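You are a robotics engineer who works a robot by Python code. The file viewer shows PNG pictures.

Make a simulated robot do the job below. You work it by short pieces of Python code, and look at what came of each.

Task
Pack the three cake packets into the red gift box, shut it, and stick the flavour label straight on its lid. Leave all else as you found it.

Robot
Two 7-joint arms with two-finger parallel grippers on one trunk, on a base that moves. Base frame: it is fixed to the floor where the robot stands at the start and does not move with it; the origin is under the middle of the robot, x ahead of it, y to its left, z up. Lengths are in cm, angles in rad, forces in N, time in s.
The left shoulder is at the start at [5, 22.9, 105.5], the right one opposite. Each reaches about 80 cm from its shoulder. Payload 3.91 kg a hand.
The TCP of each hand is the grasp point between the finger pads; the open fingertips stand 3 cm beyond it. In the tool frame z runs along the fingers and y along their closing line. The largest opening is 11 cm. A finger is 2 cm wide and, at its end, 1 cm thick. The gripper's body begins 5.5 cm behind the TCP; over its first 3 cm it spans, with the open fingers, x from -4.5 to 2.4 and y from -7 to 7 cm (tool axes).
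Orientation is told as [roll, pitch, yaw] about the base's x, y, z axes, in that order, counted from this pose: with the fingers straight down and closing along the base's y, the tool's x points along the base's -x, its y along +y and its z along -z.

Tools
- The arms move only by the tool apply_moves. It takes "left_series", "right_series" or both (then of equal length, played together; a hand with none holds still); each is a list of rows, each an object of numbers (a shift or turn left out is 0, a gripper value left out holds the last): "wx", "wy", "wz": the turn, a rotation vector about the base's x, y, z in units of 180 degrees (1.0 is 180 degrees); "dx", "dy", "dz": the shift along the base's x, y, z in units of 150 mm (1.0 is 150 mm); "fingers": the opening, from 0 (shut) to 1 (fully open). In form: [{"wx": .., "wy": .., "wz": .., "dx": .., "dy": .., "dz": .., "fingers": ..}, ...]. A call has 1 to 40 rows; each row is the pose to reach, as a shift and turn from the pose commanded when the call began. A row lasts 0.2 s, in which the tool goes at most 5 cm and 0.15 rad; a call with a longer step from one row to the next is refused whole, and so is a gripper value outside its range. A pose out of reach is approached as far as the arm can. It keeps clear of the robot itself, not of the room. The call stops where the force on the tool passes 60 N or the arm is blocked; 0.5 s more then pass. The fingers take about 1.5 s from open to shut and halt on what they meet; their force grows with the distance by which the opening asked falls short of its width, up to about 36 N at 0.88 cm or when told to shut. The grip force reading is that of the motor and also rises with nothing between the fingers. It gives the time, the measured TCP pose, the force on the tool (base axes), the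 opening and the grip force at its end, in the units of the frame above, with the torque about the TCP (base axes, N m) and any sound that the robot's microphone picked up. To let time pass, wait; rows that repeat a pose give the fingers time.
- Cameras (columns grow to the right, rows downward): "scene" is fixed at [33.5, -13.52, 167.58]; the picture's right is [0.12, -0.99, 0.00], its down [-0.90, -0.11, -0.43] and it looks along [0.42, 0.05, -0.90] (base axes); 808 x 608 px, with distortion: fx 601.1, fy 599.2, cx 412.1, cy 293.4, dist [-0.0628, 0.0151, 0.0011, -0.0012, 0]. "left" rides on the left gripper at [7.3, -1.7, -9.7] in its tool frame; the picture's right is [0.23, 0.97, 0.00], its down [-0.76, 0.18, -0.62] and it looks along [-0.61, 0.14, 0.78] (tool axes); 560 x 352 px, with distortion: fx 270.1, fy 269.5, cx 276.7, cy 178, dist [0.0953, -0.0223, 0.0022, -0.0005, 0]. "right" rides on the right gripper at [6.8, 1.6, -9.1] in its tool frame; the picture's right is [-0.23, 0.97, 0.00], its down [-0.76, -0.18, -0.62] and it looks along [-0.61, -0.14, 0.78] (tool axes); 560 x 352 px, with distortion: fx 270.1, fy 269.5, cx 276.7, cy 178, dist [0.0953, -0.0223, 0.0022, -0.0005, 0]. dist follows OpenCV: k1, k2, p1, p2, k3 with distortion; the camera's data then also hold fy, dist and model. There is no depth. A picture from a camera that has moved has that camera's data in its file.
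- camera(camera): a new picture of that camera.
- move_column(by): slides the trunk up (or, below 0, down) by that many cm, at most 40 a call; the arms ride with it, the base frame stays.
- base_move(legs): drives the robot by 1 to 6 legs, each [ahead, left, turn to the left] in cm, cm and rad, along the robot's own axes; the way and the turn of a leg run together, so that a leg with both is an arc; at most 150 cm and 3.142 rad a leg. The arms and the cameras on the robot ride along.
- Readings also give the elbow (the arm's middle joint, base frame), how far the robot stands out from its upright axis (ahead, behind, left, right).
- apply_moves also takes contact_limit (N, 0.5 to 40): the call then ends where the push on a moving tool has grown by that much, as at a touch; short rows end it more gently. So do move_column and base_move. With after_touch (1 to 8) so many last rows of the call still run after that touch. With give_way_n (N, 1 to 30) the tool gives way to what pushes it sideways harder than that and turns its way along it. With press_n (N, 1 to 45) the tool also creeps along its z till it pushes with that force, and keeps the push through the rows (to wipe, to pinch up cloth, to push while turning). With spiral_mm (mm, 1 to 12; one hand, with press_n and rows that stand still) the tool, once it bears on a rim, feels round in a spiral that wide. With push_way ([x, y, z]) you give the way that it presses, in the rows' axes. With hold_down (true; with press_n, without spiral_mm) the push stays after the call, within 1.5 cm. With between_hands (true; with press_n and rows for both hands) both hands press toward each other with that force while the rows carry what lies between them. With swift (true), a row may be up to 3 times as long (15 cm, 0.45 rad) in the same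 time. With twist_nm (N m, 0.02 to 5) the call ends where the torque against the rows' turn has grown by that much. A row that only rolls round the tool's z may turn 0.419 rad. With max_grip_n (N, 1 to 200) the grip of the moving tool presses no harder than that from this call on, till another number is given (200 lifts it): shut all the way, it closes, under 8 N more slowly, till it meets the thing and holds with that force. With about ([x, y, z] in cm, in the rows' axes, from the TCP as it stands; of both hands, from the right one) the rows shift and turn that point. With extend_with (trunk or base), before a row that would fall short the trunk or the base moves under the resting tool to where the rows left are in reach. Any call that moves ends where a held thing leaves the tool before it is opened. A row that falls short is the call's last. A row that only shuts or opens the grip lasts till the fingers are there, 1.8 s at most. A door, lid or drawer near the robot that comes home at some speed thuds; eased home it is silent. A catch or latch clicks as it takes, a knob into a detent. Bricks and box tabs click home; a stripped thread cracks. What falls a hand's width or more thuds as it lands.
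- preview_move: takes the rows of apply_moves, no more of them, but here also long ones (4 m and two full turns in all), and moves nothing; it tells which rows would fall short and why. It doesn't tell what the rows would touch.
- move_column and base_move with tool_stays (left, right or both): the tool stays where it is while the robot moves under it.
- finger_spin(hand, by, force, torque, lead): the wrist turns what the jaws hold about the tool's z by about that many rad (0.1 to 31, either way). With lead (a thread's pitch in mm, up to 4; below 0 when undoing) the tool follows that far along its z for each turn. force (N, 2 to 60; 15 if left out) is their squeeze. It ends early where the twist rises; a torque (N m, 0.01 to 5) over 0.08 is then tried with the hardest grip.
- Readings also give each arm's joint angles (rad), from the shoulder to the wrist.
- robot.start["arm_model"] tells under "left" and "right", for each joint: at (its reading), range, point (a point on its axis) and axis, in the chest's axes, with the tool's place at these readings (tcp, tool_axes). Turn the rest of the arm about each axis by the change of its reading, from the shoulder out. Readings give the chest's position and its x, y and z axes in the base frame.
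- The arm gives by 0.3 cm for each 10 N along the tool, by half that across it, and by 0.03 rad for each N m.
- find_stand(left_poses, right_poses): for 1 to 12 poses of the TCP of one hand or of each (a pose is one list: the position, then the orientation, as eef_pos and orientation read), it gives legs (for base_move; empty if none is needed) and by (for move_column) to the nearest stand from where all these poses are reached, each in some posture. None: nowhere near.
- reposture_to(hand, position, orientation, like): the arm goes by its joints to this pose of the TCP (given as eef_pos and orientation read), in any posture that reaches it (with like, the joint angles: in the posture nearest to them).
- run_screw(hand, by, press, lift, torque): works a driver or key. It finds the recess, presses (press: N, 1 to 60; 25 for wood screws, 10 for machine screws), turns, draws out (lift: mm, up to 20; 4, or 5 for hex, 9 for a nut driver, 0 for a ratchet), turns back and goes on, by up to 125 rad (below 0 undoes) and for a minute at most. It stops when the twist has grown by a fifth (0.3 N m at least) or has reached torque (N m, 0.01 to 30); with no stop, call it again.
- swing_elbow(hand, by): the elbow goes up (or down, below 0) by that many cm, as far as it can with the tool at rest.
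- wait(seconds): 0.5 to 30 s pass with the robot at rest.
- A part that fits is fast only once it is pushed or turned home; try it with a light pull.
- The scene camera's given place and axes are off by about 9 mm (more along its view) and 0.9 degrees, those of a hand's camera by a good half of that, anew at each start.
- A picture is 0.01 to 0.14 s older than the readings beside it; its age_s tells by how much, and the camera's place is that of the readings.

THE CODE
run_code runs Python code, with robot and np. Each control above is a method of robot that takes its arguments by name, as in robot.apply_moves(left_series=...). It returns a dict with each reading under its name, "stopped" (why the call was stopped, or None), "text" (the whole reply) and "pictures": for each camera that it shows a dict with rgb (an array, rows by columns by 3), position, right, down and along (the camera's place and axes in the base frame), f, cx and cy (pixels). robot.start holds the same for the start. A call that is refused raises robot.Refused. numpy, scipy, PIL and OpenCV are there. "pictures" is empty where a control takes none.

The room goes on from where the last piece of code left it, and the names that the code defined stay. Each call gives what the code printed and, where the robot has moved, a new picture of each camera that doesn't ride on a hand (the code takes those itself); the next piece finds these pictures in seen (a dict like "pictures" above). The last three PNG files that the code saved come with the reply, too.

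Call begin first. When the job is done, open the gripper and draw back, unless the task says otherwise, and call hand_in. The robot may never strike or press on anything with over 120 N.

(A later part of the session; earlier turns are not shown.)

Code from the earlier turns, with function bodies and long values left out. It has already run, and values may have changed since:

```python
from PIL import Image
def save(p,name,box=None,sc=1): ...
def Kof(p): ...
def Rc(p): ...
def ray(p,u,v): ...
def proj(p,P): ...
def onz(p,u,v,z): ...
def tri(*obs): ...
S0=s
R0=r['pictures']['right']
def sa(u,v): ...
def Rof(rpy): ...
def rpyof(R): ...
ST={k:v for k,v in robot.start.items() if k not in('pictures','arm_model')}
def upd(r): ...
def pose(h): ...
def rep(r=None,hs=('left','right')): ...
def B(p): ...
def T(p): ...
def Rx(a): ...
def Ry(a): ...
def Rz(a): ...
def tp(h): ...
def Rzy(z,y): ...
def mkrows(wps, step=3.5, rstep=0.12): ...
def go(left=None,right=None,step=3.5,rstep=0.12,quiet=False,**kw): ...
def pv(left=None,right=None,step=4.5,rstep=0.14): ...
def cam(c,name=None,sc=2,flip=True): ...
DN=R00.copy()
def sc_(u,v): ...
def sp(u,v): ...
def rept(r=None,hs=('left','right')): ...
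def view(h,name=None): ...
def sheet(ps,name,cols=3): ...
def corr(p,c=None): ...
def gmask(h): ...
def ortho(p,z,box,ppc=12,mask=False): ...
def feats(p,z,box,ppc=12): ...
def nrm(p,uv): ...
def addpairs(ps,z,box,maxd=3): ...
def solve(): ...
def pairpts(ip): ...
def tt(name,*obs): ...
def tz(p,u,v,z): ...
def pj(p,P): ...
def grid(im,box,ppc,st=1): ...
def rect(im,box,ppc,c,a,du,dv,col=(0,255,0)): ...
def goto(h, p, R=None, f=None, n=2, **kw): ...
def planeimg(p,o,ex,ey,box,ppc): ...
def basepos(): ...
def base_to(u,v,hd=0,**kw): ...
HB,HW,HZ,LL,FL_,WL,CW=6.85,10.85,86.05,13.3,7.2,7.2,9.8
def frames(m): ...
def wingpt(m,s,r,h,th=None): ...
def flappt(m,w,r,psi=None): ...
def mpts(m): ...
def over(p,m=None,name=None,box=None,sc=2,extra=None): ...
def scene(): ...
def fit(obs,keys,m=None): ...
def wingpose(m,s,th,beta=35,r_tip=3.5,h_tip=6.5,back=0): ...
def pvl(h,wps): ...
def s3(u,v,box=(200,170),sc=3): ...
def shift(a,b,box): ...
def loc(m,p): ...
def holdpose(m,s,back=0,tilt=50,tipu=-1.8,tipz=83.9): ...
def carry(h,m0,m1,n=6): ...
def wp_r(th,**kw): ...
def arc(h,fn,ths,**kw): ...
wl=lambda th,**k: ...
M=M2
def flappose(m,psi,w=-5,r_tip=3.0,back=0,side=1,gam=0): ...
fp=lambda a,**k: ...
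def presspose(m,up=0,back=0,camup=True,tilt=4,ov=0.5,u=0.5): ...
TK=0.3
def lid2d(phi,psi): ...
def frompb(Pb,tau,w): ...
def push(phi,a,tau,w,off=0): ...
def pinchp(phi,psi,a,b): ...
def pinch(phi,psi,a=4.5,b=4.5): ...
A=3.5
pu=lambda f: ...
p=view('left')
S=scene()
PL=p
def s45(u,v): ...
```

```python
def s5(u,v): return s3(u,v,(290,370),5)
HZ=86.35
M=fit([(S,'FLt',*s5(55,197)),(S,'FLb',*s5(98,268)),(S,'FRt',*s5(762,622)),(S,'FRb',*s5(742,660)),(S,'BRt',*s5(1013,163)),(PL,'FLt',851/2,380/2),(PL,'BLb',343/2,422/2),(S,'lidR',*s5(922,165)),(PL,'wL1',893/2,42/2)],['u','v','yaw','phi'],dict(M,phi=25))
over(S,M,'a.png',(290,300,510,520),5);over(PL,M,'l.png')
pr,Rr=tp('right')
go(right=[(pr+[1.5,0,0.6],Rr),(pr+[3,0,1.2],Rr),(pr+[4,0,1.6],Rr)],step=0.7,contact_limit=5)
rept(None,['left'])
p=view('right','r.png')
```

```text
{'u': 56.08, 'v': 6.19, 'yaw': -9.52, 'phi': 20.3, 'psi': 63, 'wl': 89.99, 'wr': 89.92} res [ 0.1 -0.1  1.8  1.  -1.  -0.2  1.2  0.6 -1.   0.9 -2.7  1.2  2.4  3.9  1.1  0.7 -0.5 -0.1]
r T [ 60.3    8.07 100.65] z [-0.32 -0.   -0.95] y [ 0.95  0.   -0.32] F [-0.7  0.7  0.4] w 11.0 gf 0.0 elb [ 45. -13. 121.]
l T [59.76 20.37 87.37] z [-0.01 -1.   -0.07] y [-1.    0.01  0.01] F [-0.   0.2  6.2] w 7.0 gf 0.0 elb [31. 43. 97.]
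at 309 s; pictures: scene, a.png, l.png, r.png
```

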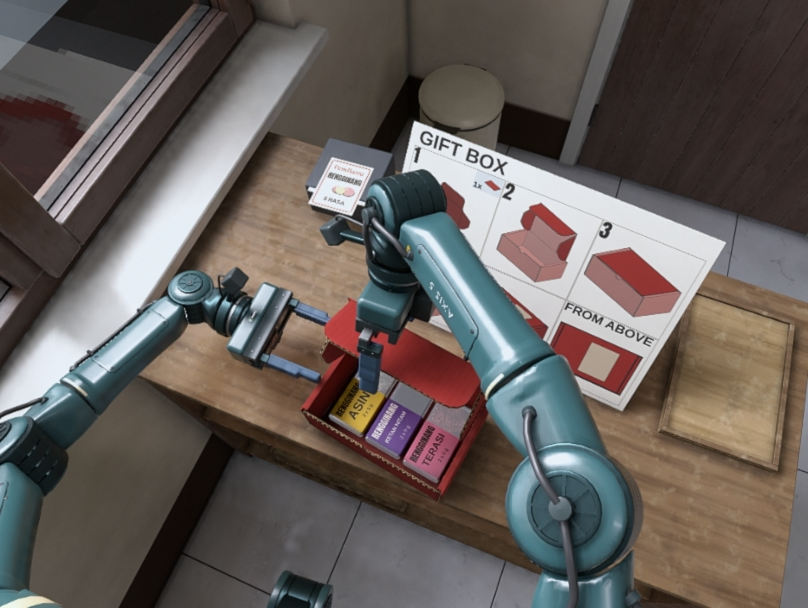

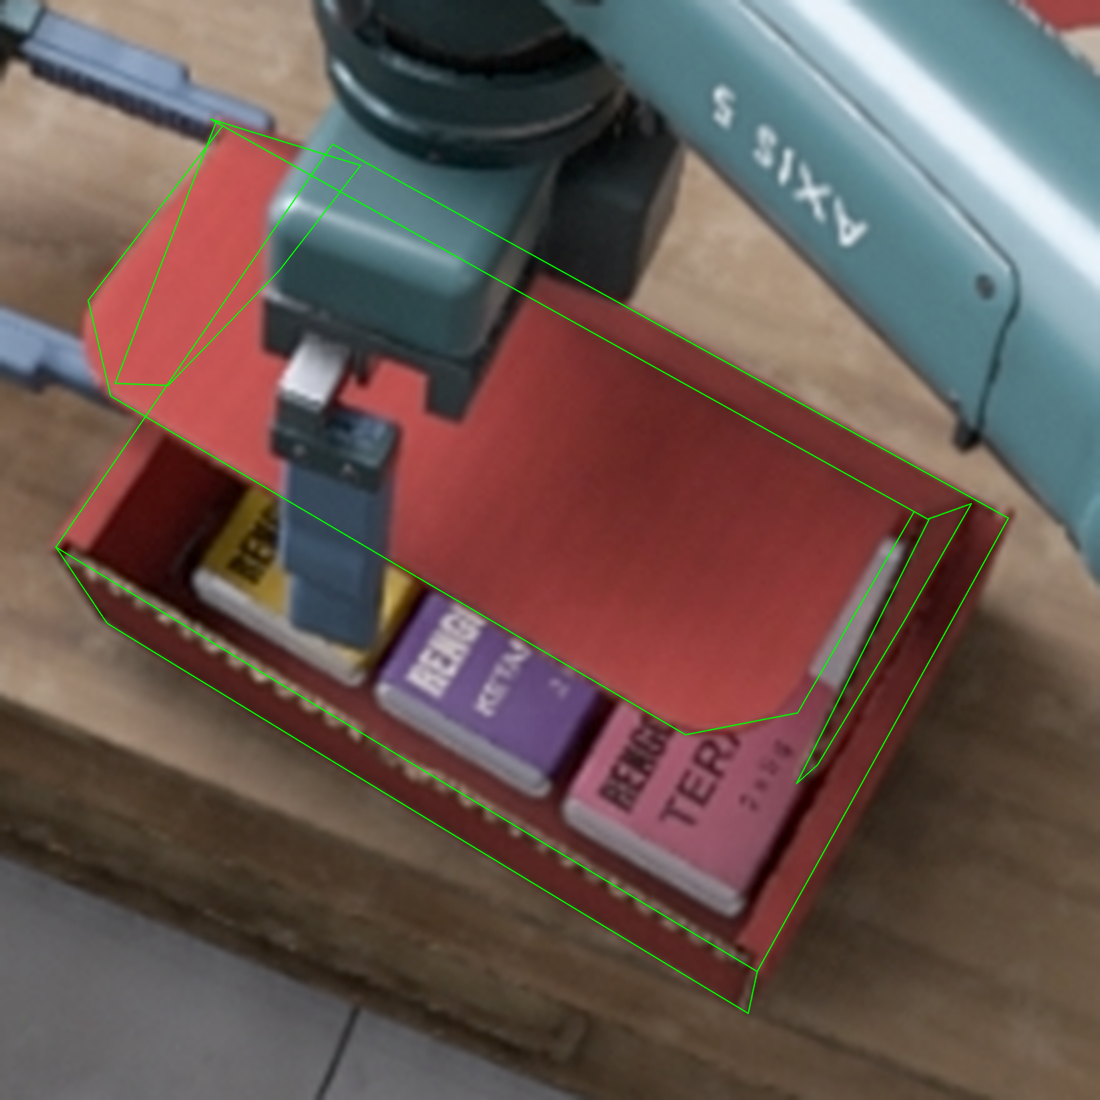

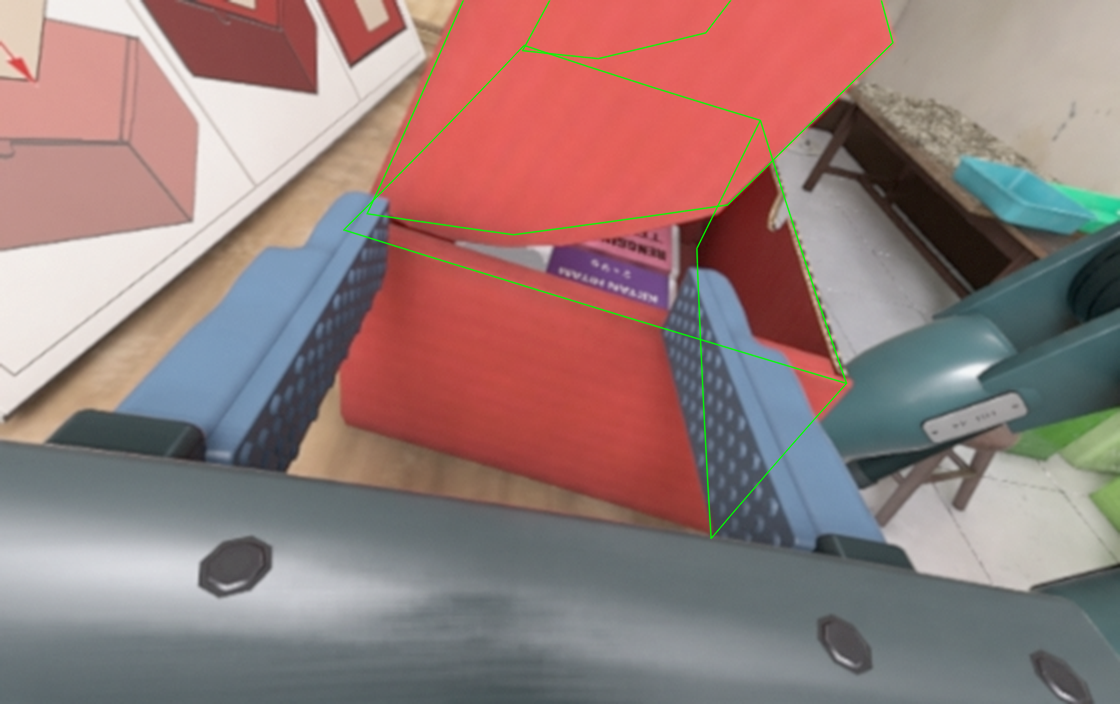

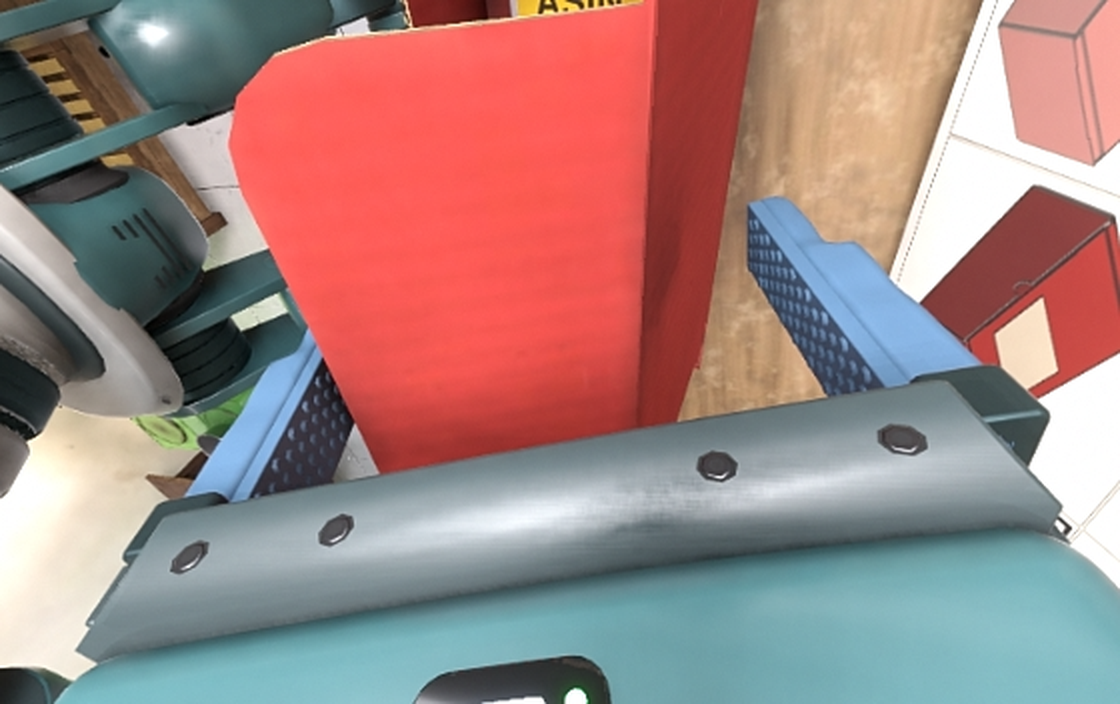

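```python
pr,Rr=tp('right')
go(right=[(pr+[2,0,9],Rr),((57,-12,111),Rz(-90)@DN)],step=2)
pl,Rl=tp('left')
go(left=[(pl+[0,0.3,1.2],Rl),(pl+[0,5,3],Rl),(pl+[0,7,6],Rl)],step=1.5)
go(left=[((60,29,97),Rz(90)@DN),((58,29,97),Rz(40)@Ry(-10)@DN),((55,28,95),Ry(-40)@DN,3.5)])
S=scene();M['phi']=2;over(S,M,'a.png',(290,270,510,520),4)
ph,Rh=holdpose(M,1)
pvl('left',[(ph+[0,6,5.5],Rh),(ph+[-0.3,0,4.5],Rh),(ph,Rh)])
print(ST['left_joint angles'])
```

```text
r T [ 61.89   7.9  107.99] z [-0.32 -0.   -0.95] y [ 0.95 -0.   -0.32] F [0.5 0.2 0.1] w 11.0 gf 0.2 elb [ 43.  -8. 121.]
  !! right hand out of reach, approached as far as the arm can: row 5 (row 5: joint 2, 6 at its end (1 is at the shoulder); short by 1.7 cm and 0.0 rad)
l T [59.75 27.12 93.09] z [-0.   -1.   -0.08] y [-1.  0.  0.] F [ 0.4 -0.2  0. ] w 7.0 gf 0.1 elb [ 30.  45. 100.]
l T [54.87 28.09 95.03] z [ 0.64 -0.   -0.77] y [ 0.  1. -0.] F [1.2 0.2 0.2] w 3.5 gf 0.1 elb [ 25.  53. 112.]
every row is in reach
[1.11, 1.278, -1.307, 2.313, 0.733, -1.189, 1.148]
at 319 s; pictures: scene, a.png
```

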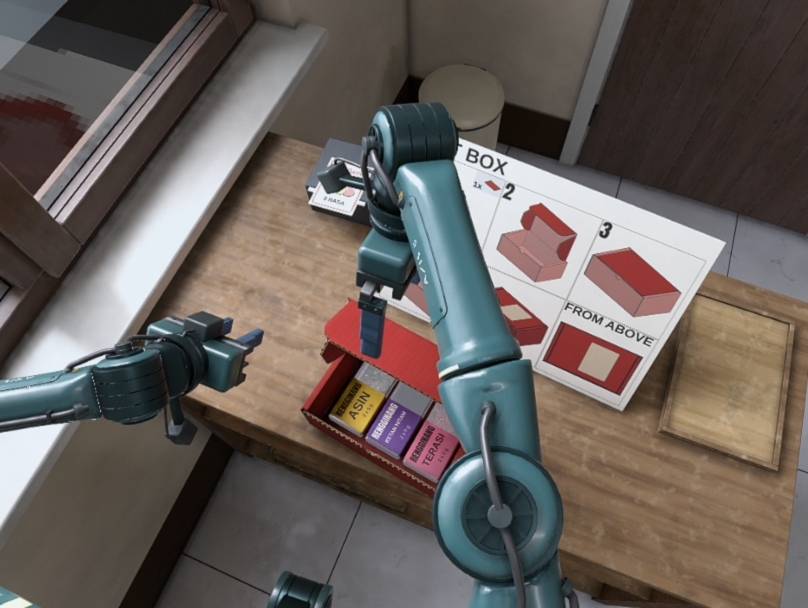

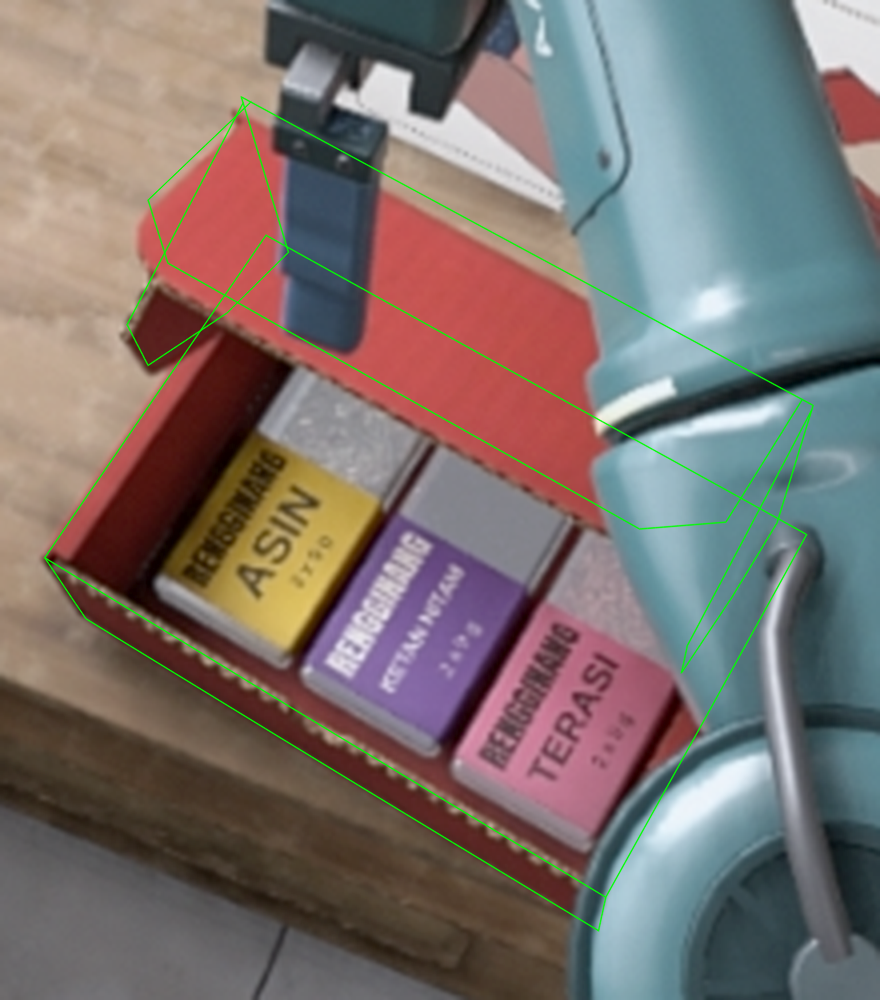

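```python
M['phi']=4.5
go(right=[((60,2,109),Rz(-90)@DN),((57,-14,109),Rz(-90)@DN)])
r=go(left=[(ph+[0,6,5.5],Rh),(ph+[-0.3,0,4.5],Rh)],step=2.5)
p=view('left');over(p,M,'l.png')
if 'out of reach' not in r['text']:
    r=goto('left',ph,Rh,step=1,contact_limit=3)
    if not r['stopped']:
        go(left=[(None,None,0)],max_grip_n=15)
        M2=dict(M,u=59.8,v=7.0,yaw=0.);carry('left',M,M2,10);M=M2
S=scene();over(S,M,'a.png',(280,250,520,490),4);
```

```text
r T [ 56.82 -13.99 108.71] z [ 0.    0.01 -1.  ] y [ 1. -0.  0.] F [ 0.1 -0.7  0.2] w 11.0 gf 0.1 elb [ 41. -39. 124.]
l T [53.44 17.02 90.41] z [ 0.76 -0.13 -0.64] y [0.17 0.99 0.  ] F [0.2 0.3 1.1] w 3.5 gf 0.0 elb [ 31.  48. 105.]
l T [53.75 17.13 85.84] z [ 0.76 -0.12 -0.64] y [0.16 0.99 0.  ] F [-0.   0.2  0. ] w 3.5 gf 0.0 elb [ 30.  48. 103.]
l T [53.75 17.14 85.85] z [ 0.76 -0.12 -0.64] y [0.16 0.99 0.  ] F [-0.   0.1  0.9] w 0.91 gf 21.5 elb [ 30.  48. 103.]
l T [55.59 17.38 85.98] z [ 0.76 -0.   -0.65] y [ 0.  1. -0.] F [-0.8  0.7 -0.2] w 0.9 gf 21.5 elb [ 32.  46. 102.]
at 330 s; pictures: scene, l.png, a.png
```

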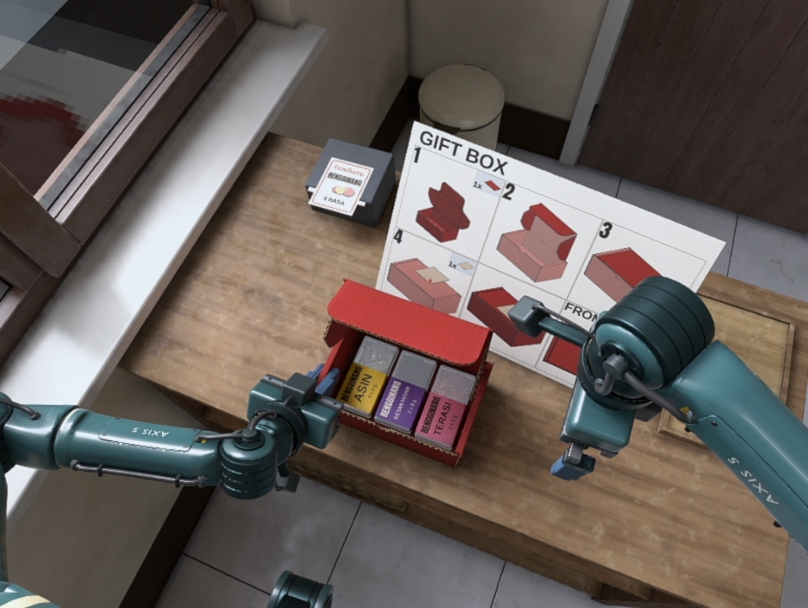

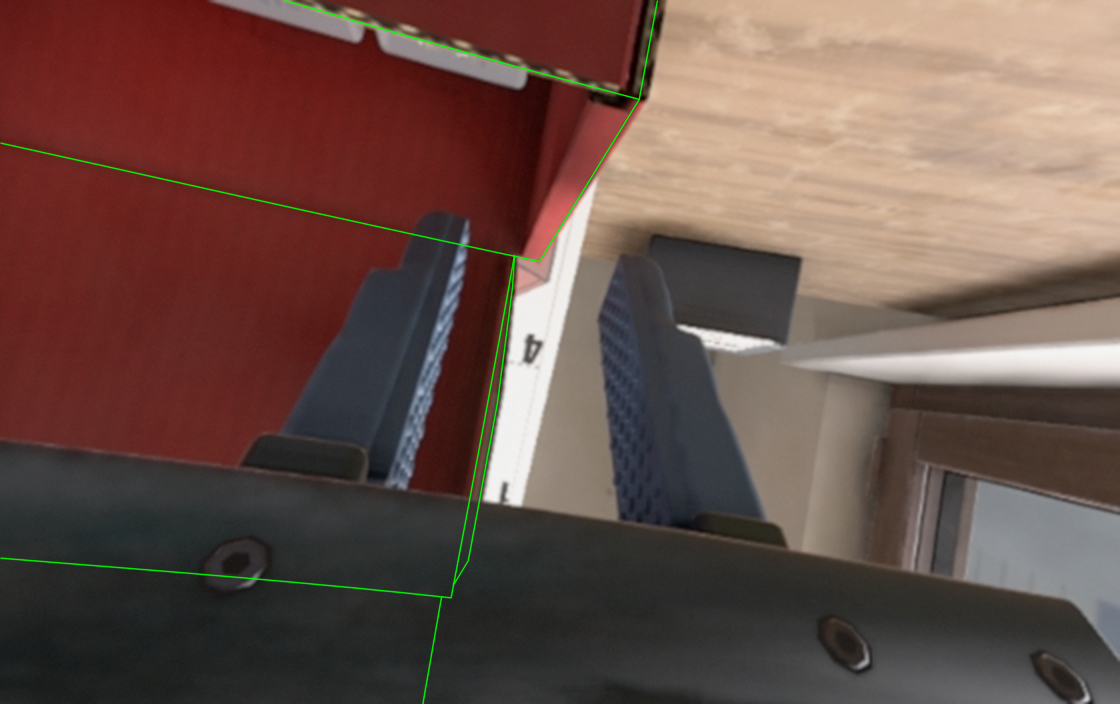

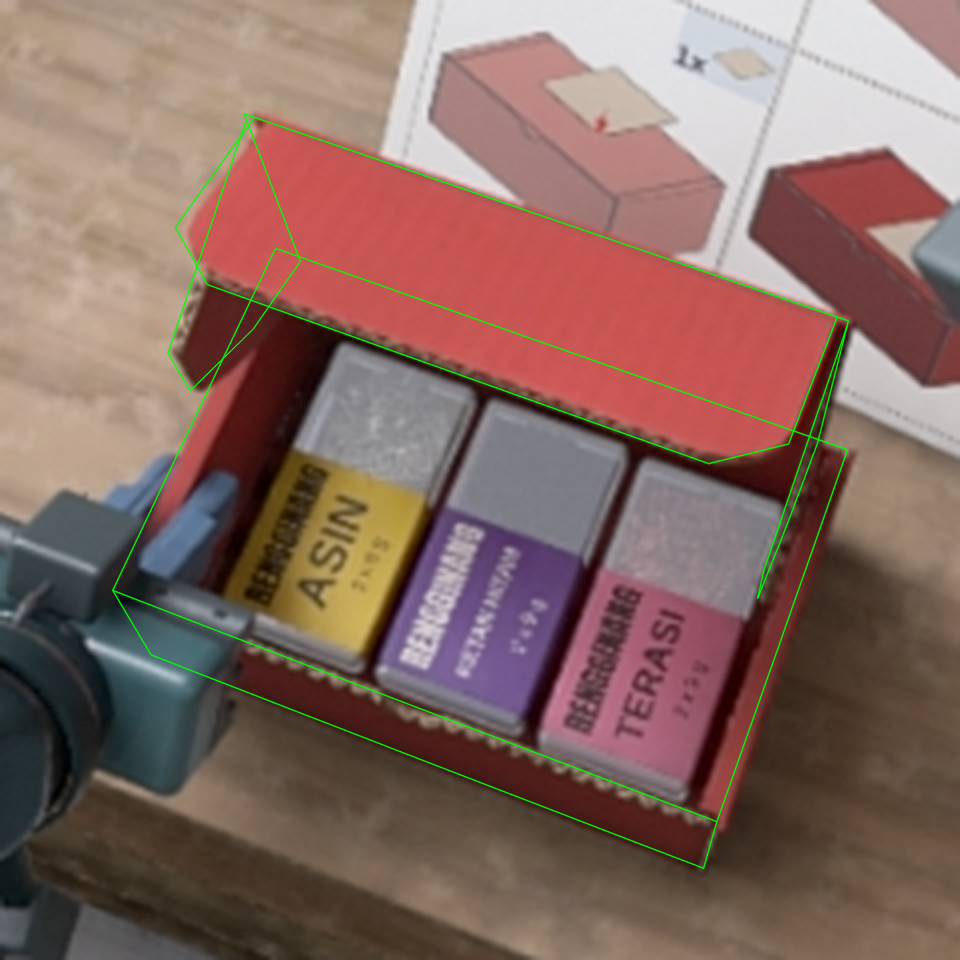

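```python
go(left=[(None,None,3.2)],max_grip_n=200,quiet=True)
ph,Rh=tp('left')
def stoppose(m,back=0,tilt=72,up=0):
    R=Rz(m['yaw'])@Ry(-tilt)@DN
    return loc(m,(-HB-back,0.3,85.2+up))+R[:,0]*1.0-3*R[:,2],R
ps,Rs=stoppose(M,back=1.2)
wp=[(ph+[-0.5,0,4.5],Rh),((51,11,91),Ry(-58)@DN,9),(ps+[0,0,4.5],Rs),(ps,Rs)]
r=pv(left=wp)
if 'every row' in r['text']: go(left=wp,step=2.5)
else: go(left=wp[:1])
p=view('left');over(p,M,'l.png')
S=scene();over(S,M,'a.png',(280,250,520,490),4);
```

```text
every row is in reach
l T [48.62  7.54 85.22] z [ 0.95  0.   -0.31] y [-0.  1.  0.] F [ 0.3 -0.8 -0.2] w 8.99 gf 0.0 elb [34. 37. 95.]
at 334 s; pictures: scene, l.png, a.png
```

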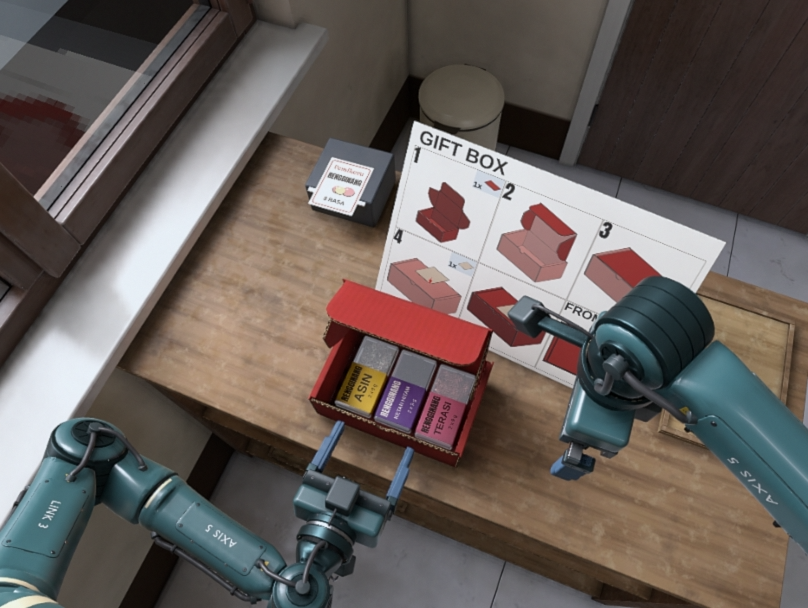

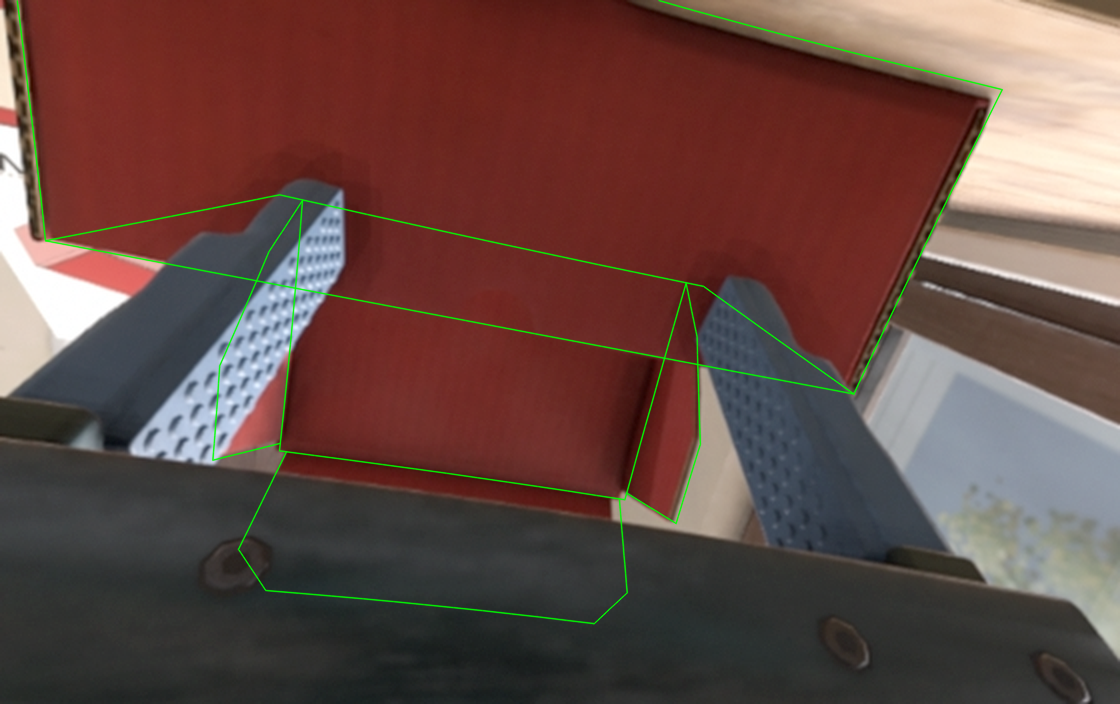

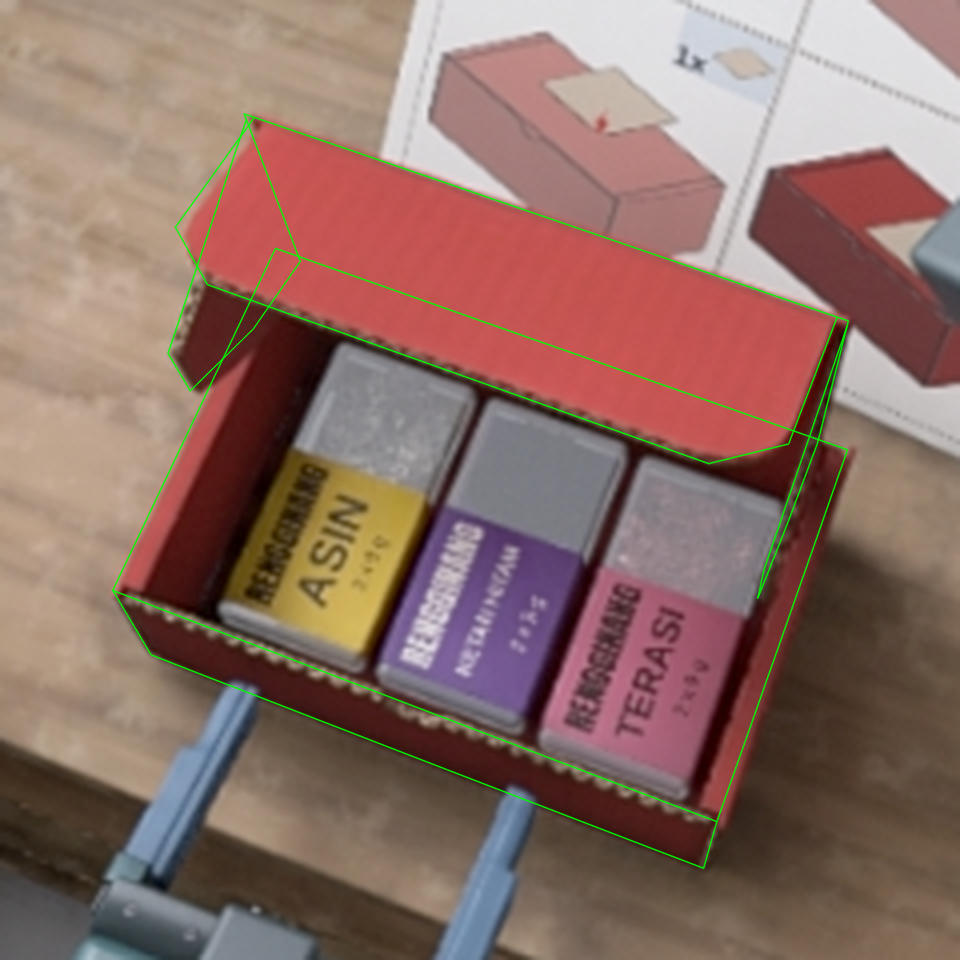

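```python
print('pink right edge',tz(S,*s3(690,785,(280,250),4),80.1),tz(S,*s3(783,503,(280,250),4),80.1),'yellow left',tz(S,*s3(222,600,(280,250),4),80.1),tz(S,*s3(340,343,(280,250),4),80.1))
goto('left',*stoppose(M,back=-0.1),step=0.4)
VP=0.3
af=lambda f: np.interp(f,[4,45],[2.5,6.3]); tf=lambda f: np.interp(f,[4,25,45],[-6,-16,-27])
for f in range(5,46,5):
    C,d,n,ef,nf=lid2d(f,64);Pb=C-af(f)*d-TK*n;t=np.radians(tf(f));y2=np.array([np.cos(t),np.sin(t)]);z2=np.array([np.sin(t),-np.cos(t)])
    tip=C+FL_*ef-TK*nf-Pb
    print(f,'flap tip from back finger: across',round(-tip@y2,1),'up',round(-tip@z2,1),'corner up',round(-(C-Pb)@z2,1))
for ph_,ps_ in [(45,64),(45,90),(45,115),(50,115),(58,115),(65,114)]: print(ph_,ps_,np.round(pinchp(ph_,ps_,6.3,4.5),1))
pu=lambda f: push(f,af(f),tf(f),11)
pvl('right',[push(4,-5.5,-3,11,off=1),push(4,2.5,-6,11,off=0.8)]+[pu(f) for f in range(5,46,5)]+[push(45,6.3,-27,9.5)]+[pinch(45,s_,6.3) for s_ in range(64,116,6)]+[pinch(f,115,6.3) for f in(50,55,60,65)])
```

```text
pink right edge [55.11 -2.48 80.1 ] [66.17 -2.2  80.1 ] yellow left [55.35 15.73 80.1 ] [66.24 15.69 80.1 ]
l T [49.96  7.36 85.22] z [ 0.95 -0.01 -0.31] y [ 0.01  1.   -0.  ] F [ 0.7 -0.2  0.2] w 8.99 gf 0.0 elb [34. 37. 95.]
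5 flap tip from back finger: across 7.7 up 4.6 corner up 2.5
10 flap tip from back finger: across 8.4 up 4.0 corner up 2.8
15 flap tip from back finger: across 9.0 up 3.3 corner up 3.0
20 flap tip from back finger: across 9.6 up 2.5 corner up 3.2
25 flap tip from back finger: across 10.2 up 1.6 corner up 3.2
30 flap tip from back finger: across 10.6 up 0.5 corner up 3.0
35 flap tip from back finger: across 11.0 up -0.7 corner up 2.7
40 flap tip from back finger: across 11.2 up -2.0 corner up 2.3
45 flap tip from back finger: across 11.3 up -3.3 corner up 1.7
45 64 [-18.7   9.5]
45 90 [-9.   8.2]
45 115 [-1.   6.5]
50 115 [4.  6.5]
58 115 [12.   6.5]
65 114 [18.7  6.6]
every row is in reach
at 335 s; pictures: scene
```

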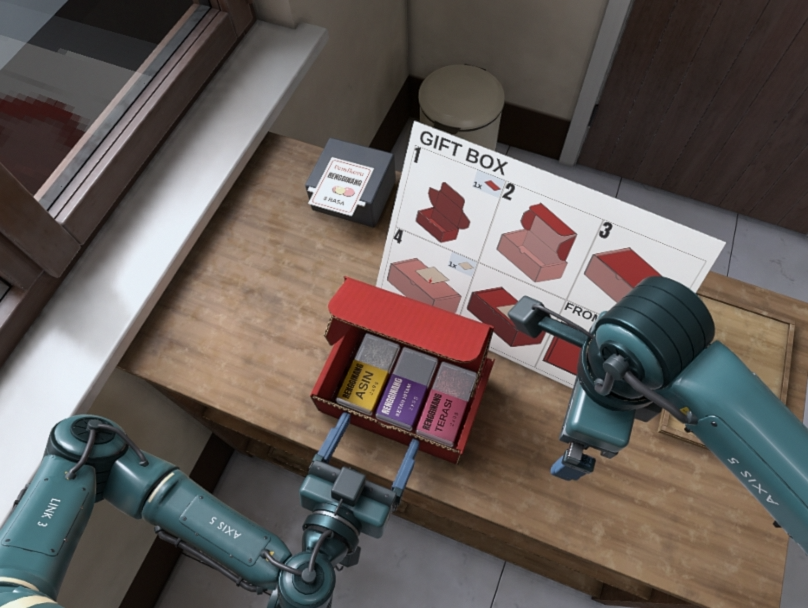

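```python
Rv=Rz(-90)@DN
go(right=[((54,-7,104),Rv)])
go(right=[((54,-5.5,97),Rx(12)@Rv)],contact_limit=4)
p=view('right');over(p,M,'r.png')
S=scene()
bx=(51,68,-6,20)
Image.fromarray(np.hstack([grid(ortho(corr(S),80.1,bx,30),bx,30),grid(ortho(corr(S),86.4,bx,30),bx,30)])).save('c.png')
```

```text
r T [ 54.1   -7.   104.04] z [ 0.   -0.01 -1.  ] y [1. 0. 0.] F [ 1.2  0.2 -0.2] w 11.0 gf 0.0 elb [ 44. -35. 123.]
r T [54.01 -5.53 97.08] z [-0.    0.21 -0.98] y [ 1. -0. -0.] F [ 0.5  0.1 -0.1] w 11.0 gf 0.1 elb [ 43. -37. 118.]
at 340 s; pictures: scene, r.png, c.png
```

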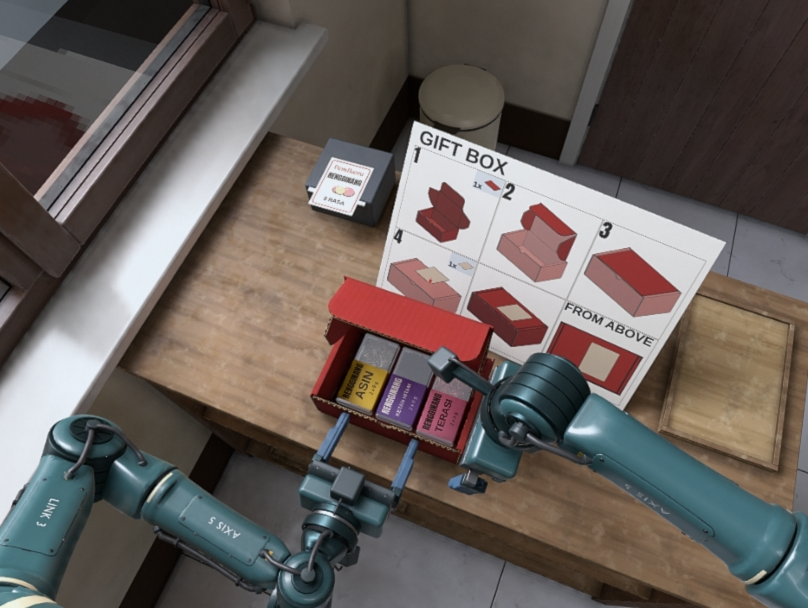

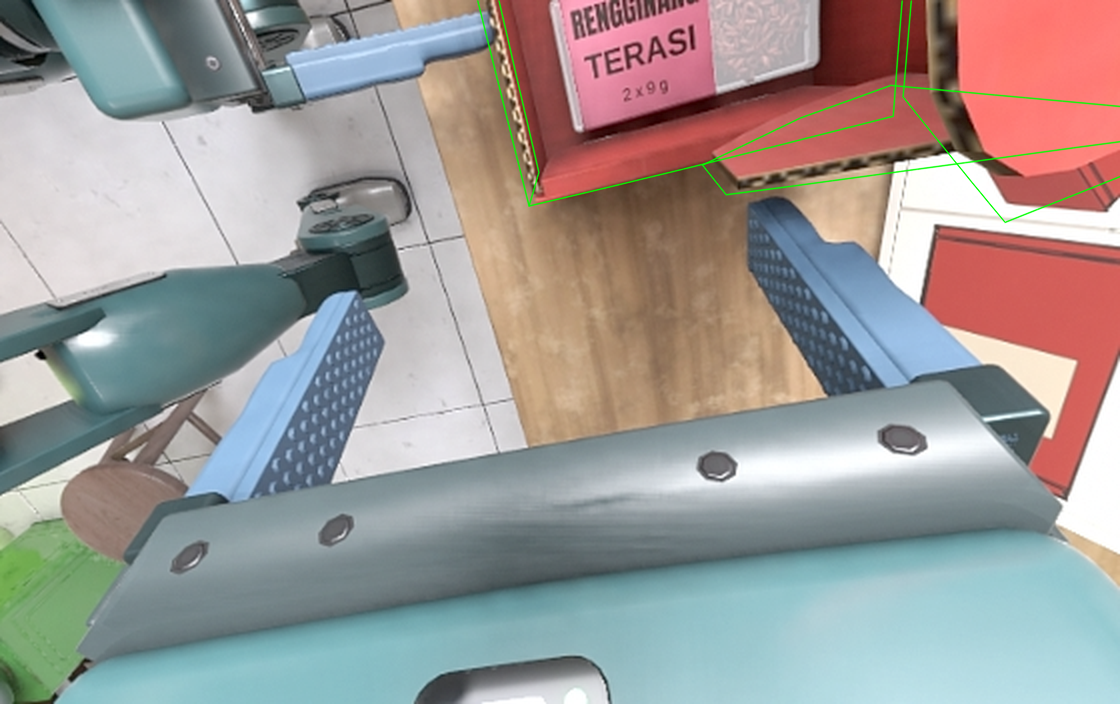

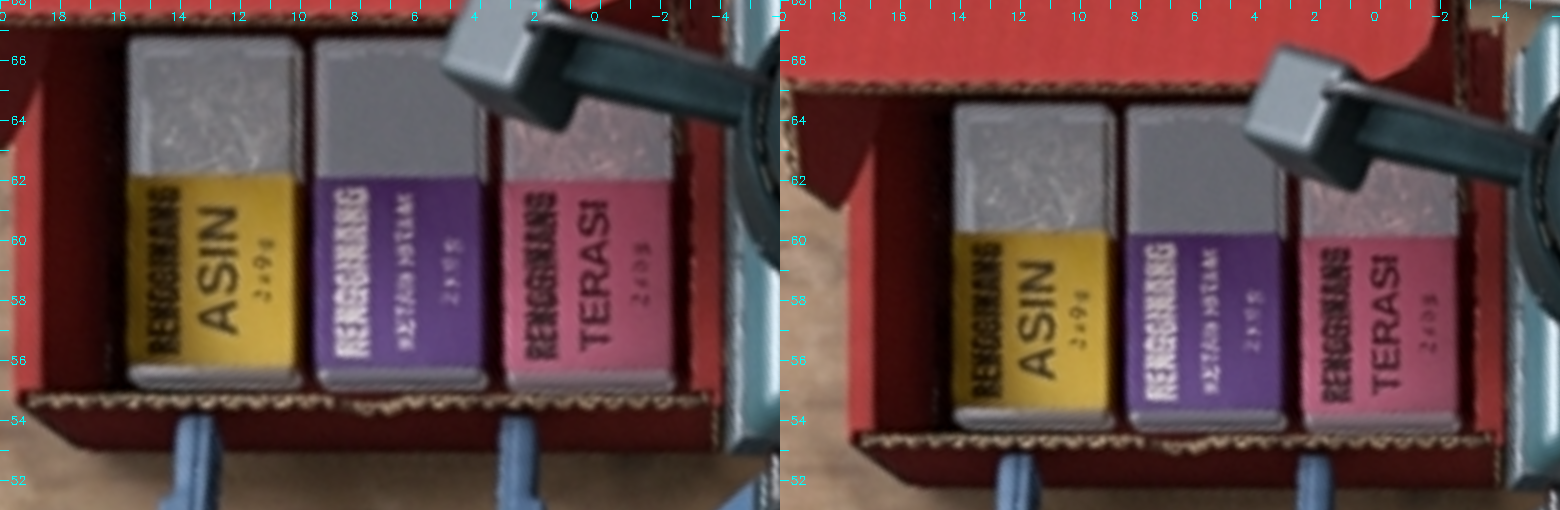

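```python
PR=p
im=(255*(PR['rgb']/255.)**0.6).astype(np.uint8);save(im,'a.png',(240,0,500,120),6)
for n_,uv,z in [('pink near corner',(582,131),80.1),('pink far corner',(818,66),80.1),('wall inner',(545,174),86.45),('wall inner2',(700,133),86.45),('wall outer',(545,198),86.45),('wall outer2',(700,163),86.45)]:
    print(n_,tz(PR,uv[0]/2,uv[1]/2,z))
print('wing low corner',tz(PR,714/2,153/2,91.9),'wing up corner',tz(PR,738/2,182/2,95.9),'wing root',tz(PR,945/2,155/2,97.6))
```

```text
pink near corner [55.66 -2.24 80.1 ]
pink far corner [66.49 -2.16 80.1 ]
wall inner [53.91 -2.82 86.45]
wall inner2 [59.93 -2.74 86.45]
wall outer [53.7  -3.71 86.45]
wall outer2 [59.84 -3.8  86.45]
wing low corner [59.21 -2.58 91.9 ] wing up corner [58.81 -2.6  95.9 ] wing root [62.04 -2.62 97.6 ]
at 340 s; pictures: a.png
```

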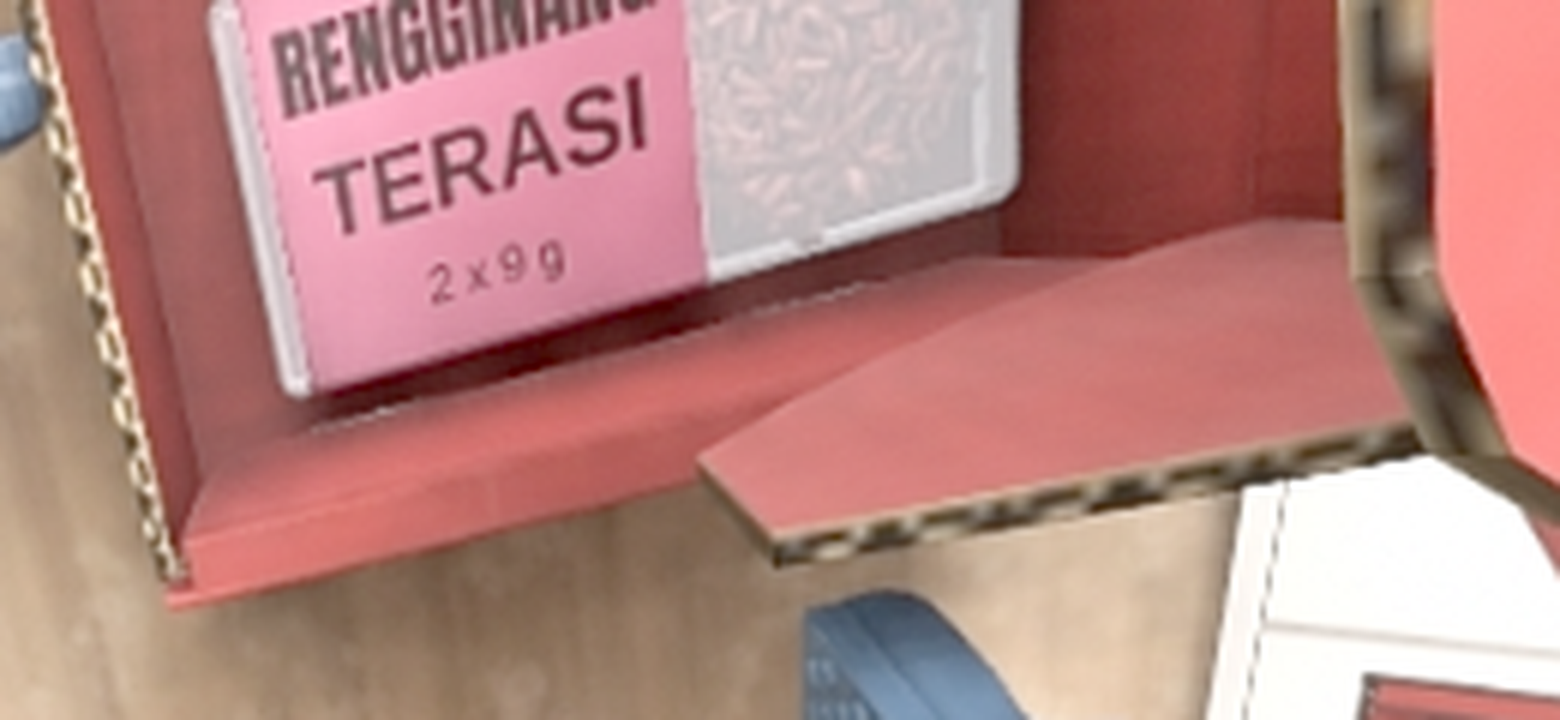

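```python
M.update(u=60.03,v=6.92,yaw=0.,phi=4.5,psi=64)
go(right=[((54,-7,104),Rv),((56,-6,109),Rv)],quiet=True)
go(right=[push(4,-6,-3,11,off=1)])
go(right=[push(4,2.5,-6,11,off=0.8)],step=1.5,contact_limit=4)
r=go(right=[pu(f) for f in (4,7,10,13,16,19,22,25)],contact_limit=7)
rept(None,['left'])
M['phi']=25
p=view('left');over(p,M,'l.png')
S=scene();over(S,M,'a.png',(280,250,520,490),4);
```

```text
r T [ 61.48   7.39 109.11] z [-0.06 -0.01 -1.  ] y [ 1.    0.   -0.06] F [ 0.3 -0.3 -0.2] w 11.0 gf 0.1 elb [ 45. -17. 124.]
r T [ 61.97   6.93 100.63] z [-0.1   0.01 -1.  ] y [ 1.   0.  -0.1] F [-0.1 -0.5 -0.4] w 11.0 gf 0.1 elb [ 46. -18. 120.]
r T [58.73  7.31 99.06] z [-0.27 -0.   -0.96] y [ 0.96 -0.01 -0.27] F [2.  0.2 1.2] w 11.0 gf 0.1 elb [ 47. -17. 118.]
l T [49.88  7.4  85.11] z [ 0.95 -0.01 -0.31] y [0.01 1.   0.  ] F [-1.7 -0.2 -0.4] w 8.99 gf 0.1 elb [34. 37. 95.]
at 348 s; pictures: scene, l.png, a.png
```

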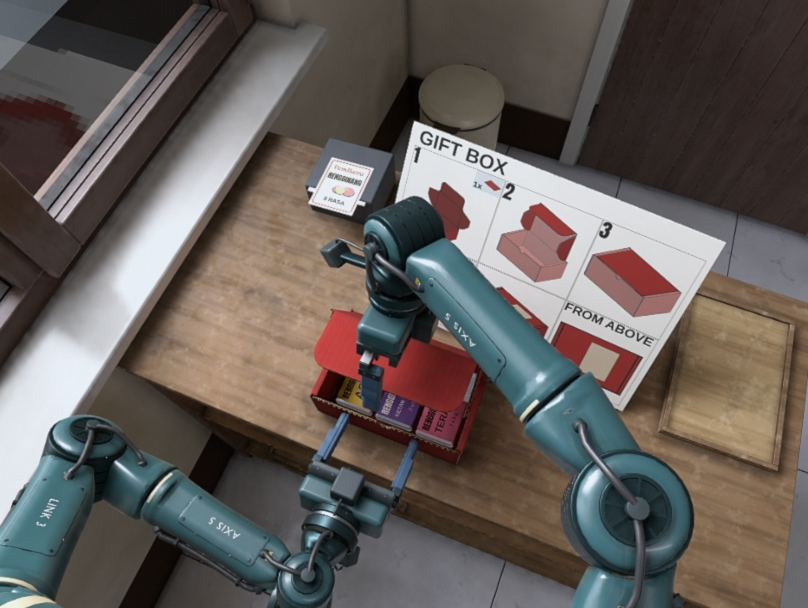

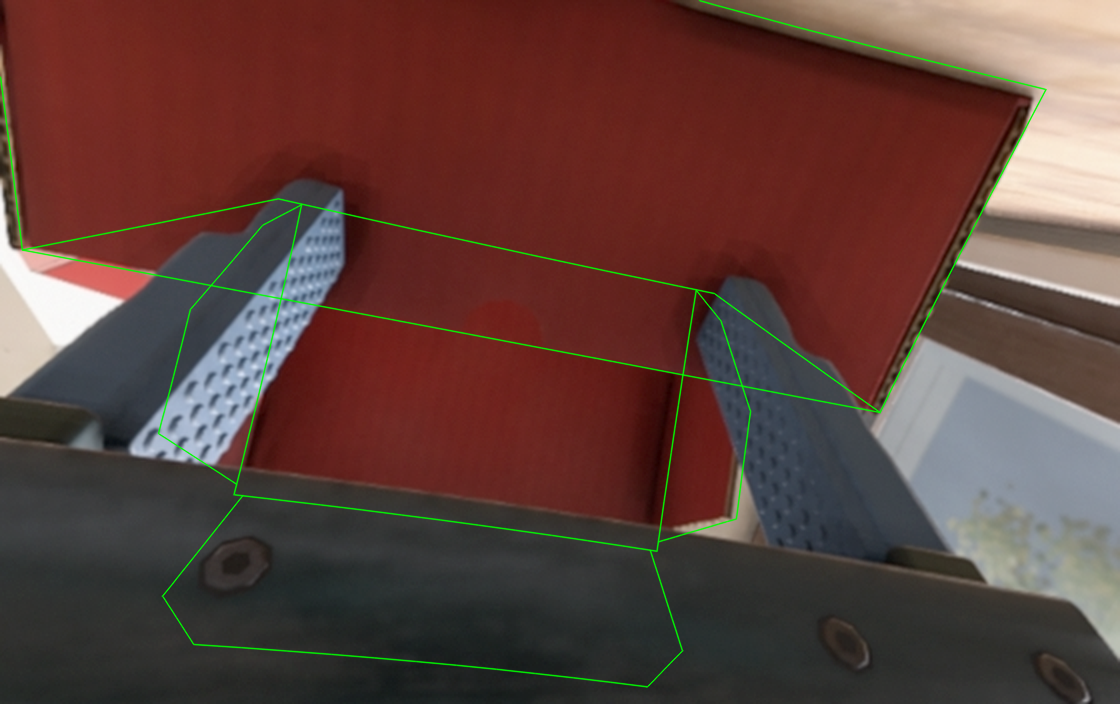

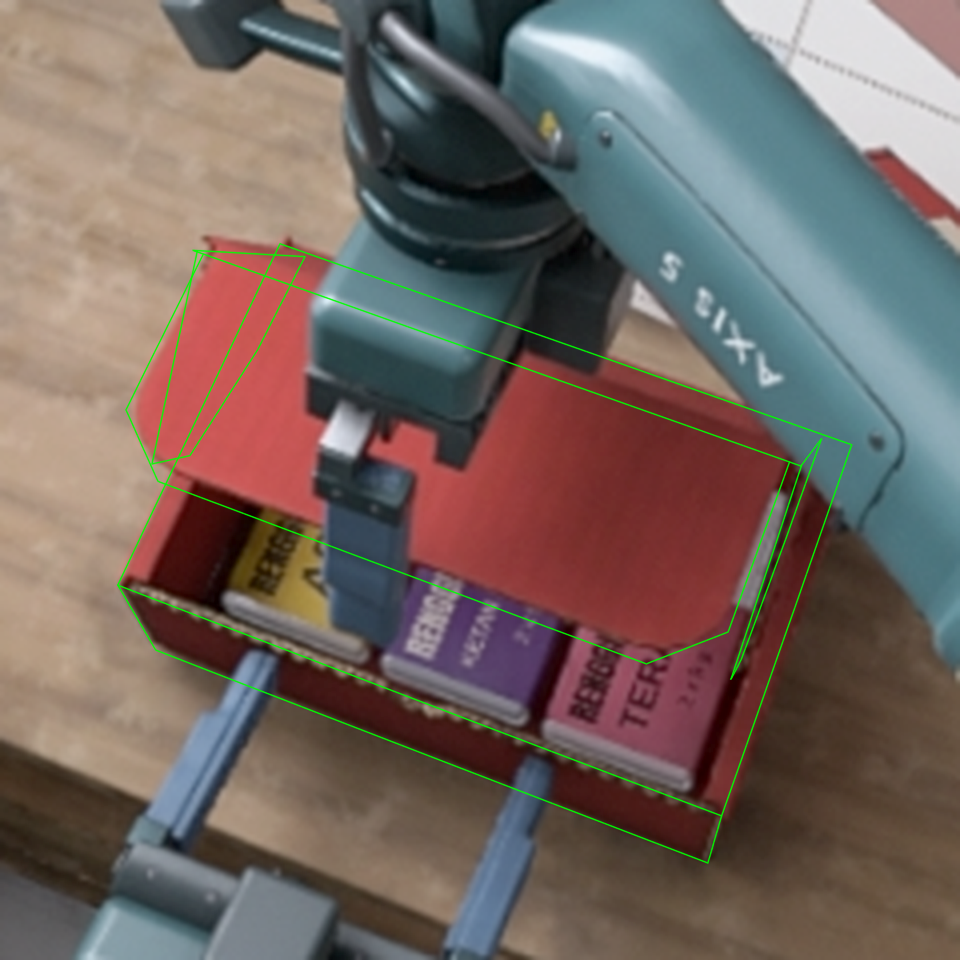

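```python
for fs in ([28,31],[34,37],[41,45]):
    r=go(right=[pu(f) for f in fs],contact_limit=6);rept(None,['left'])
    M['phi']=fs[-1]
    if r['stopped'] or np.linalg.norm(ST['right_ft_force'])>7: break
p=view('left');over(p,M,'l.png')
p=view('right');over(p,M,'r.png')
S=scene();over(S,M,'a.png',(280,250,520,490),4);
```

```text
r T [58.49  7.19 98.29] z [-0.33  0.   -0.94] y [ 0.94  0.01 -0.33] F [ 1.5 -1.1  3.1] w 11.0 gf 0.0 elb [ 46. -17. 117.]
l T [49.88  7.4  85.11] z [ 0.95 -0.01 -0.31] y [0.01 1.   0.  ] F [-2.1 -0.4 -0.7] w 8.99 gf 0.1 elb [34. 37. 95.]
r T [58.6   7.33 98.37] z [-0.35 -0.   -0.94] y [ 0.94  0.   -0.35] F [ 0.9 -0.3  3.2] w 11.0 gf 0.1 elb [ 47. -16. 117.]
  !! stopped in row 2 (right hand): the force on the tool changed by as much as was asked; the commanded pose now lies on the row's line, as far along as the tool got
l T [49.88  7.39 85.14] z [ 0.95 -0.01 -0.31] y [ 0.01  1.   -0.  ] F [-1.8 -0.1  0.8] w 8.99 gf 0.1 elb [35. 37. 95.]
at 350 s; pictures: scene, l.png, r.png, a.png
```

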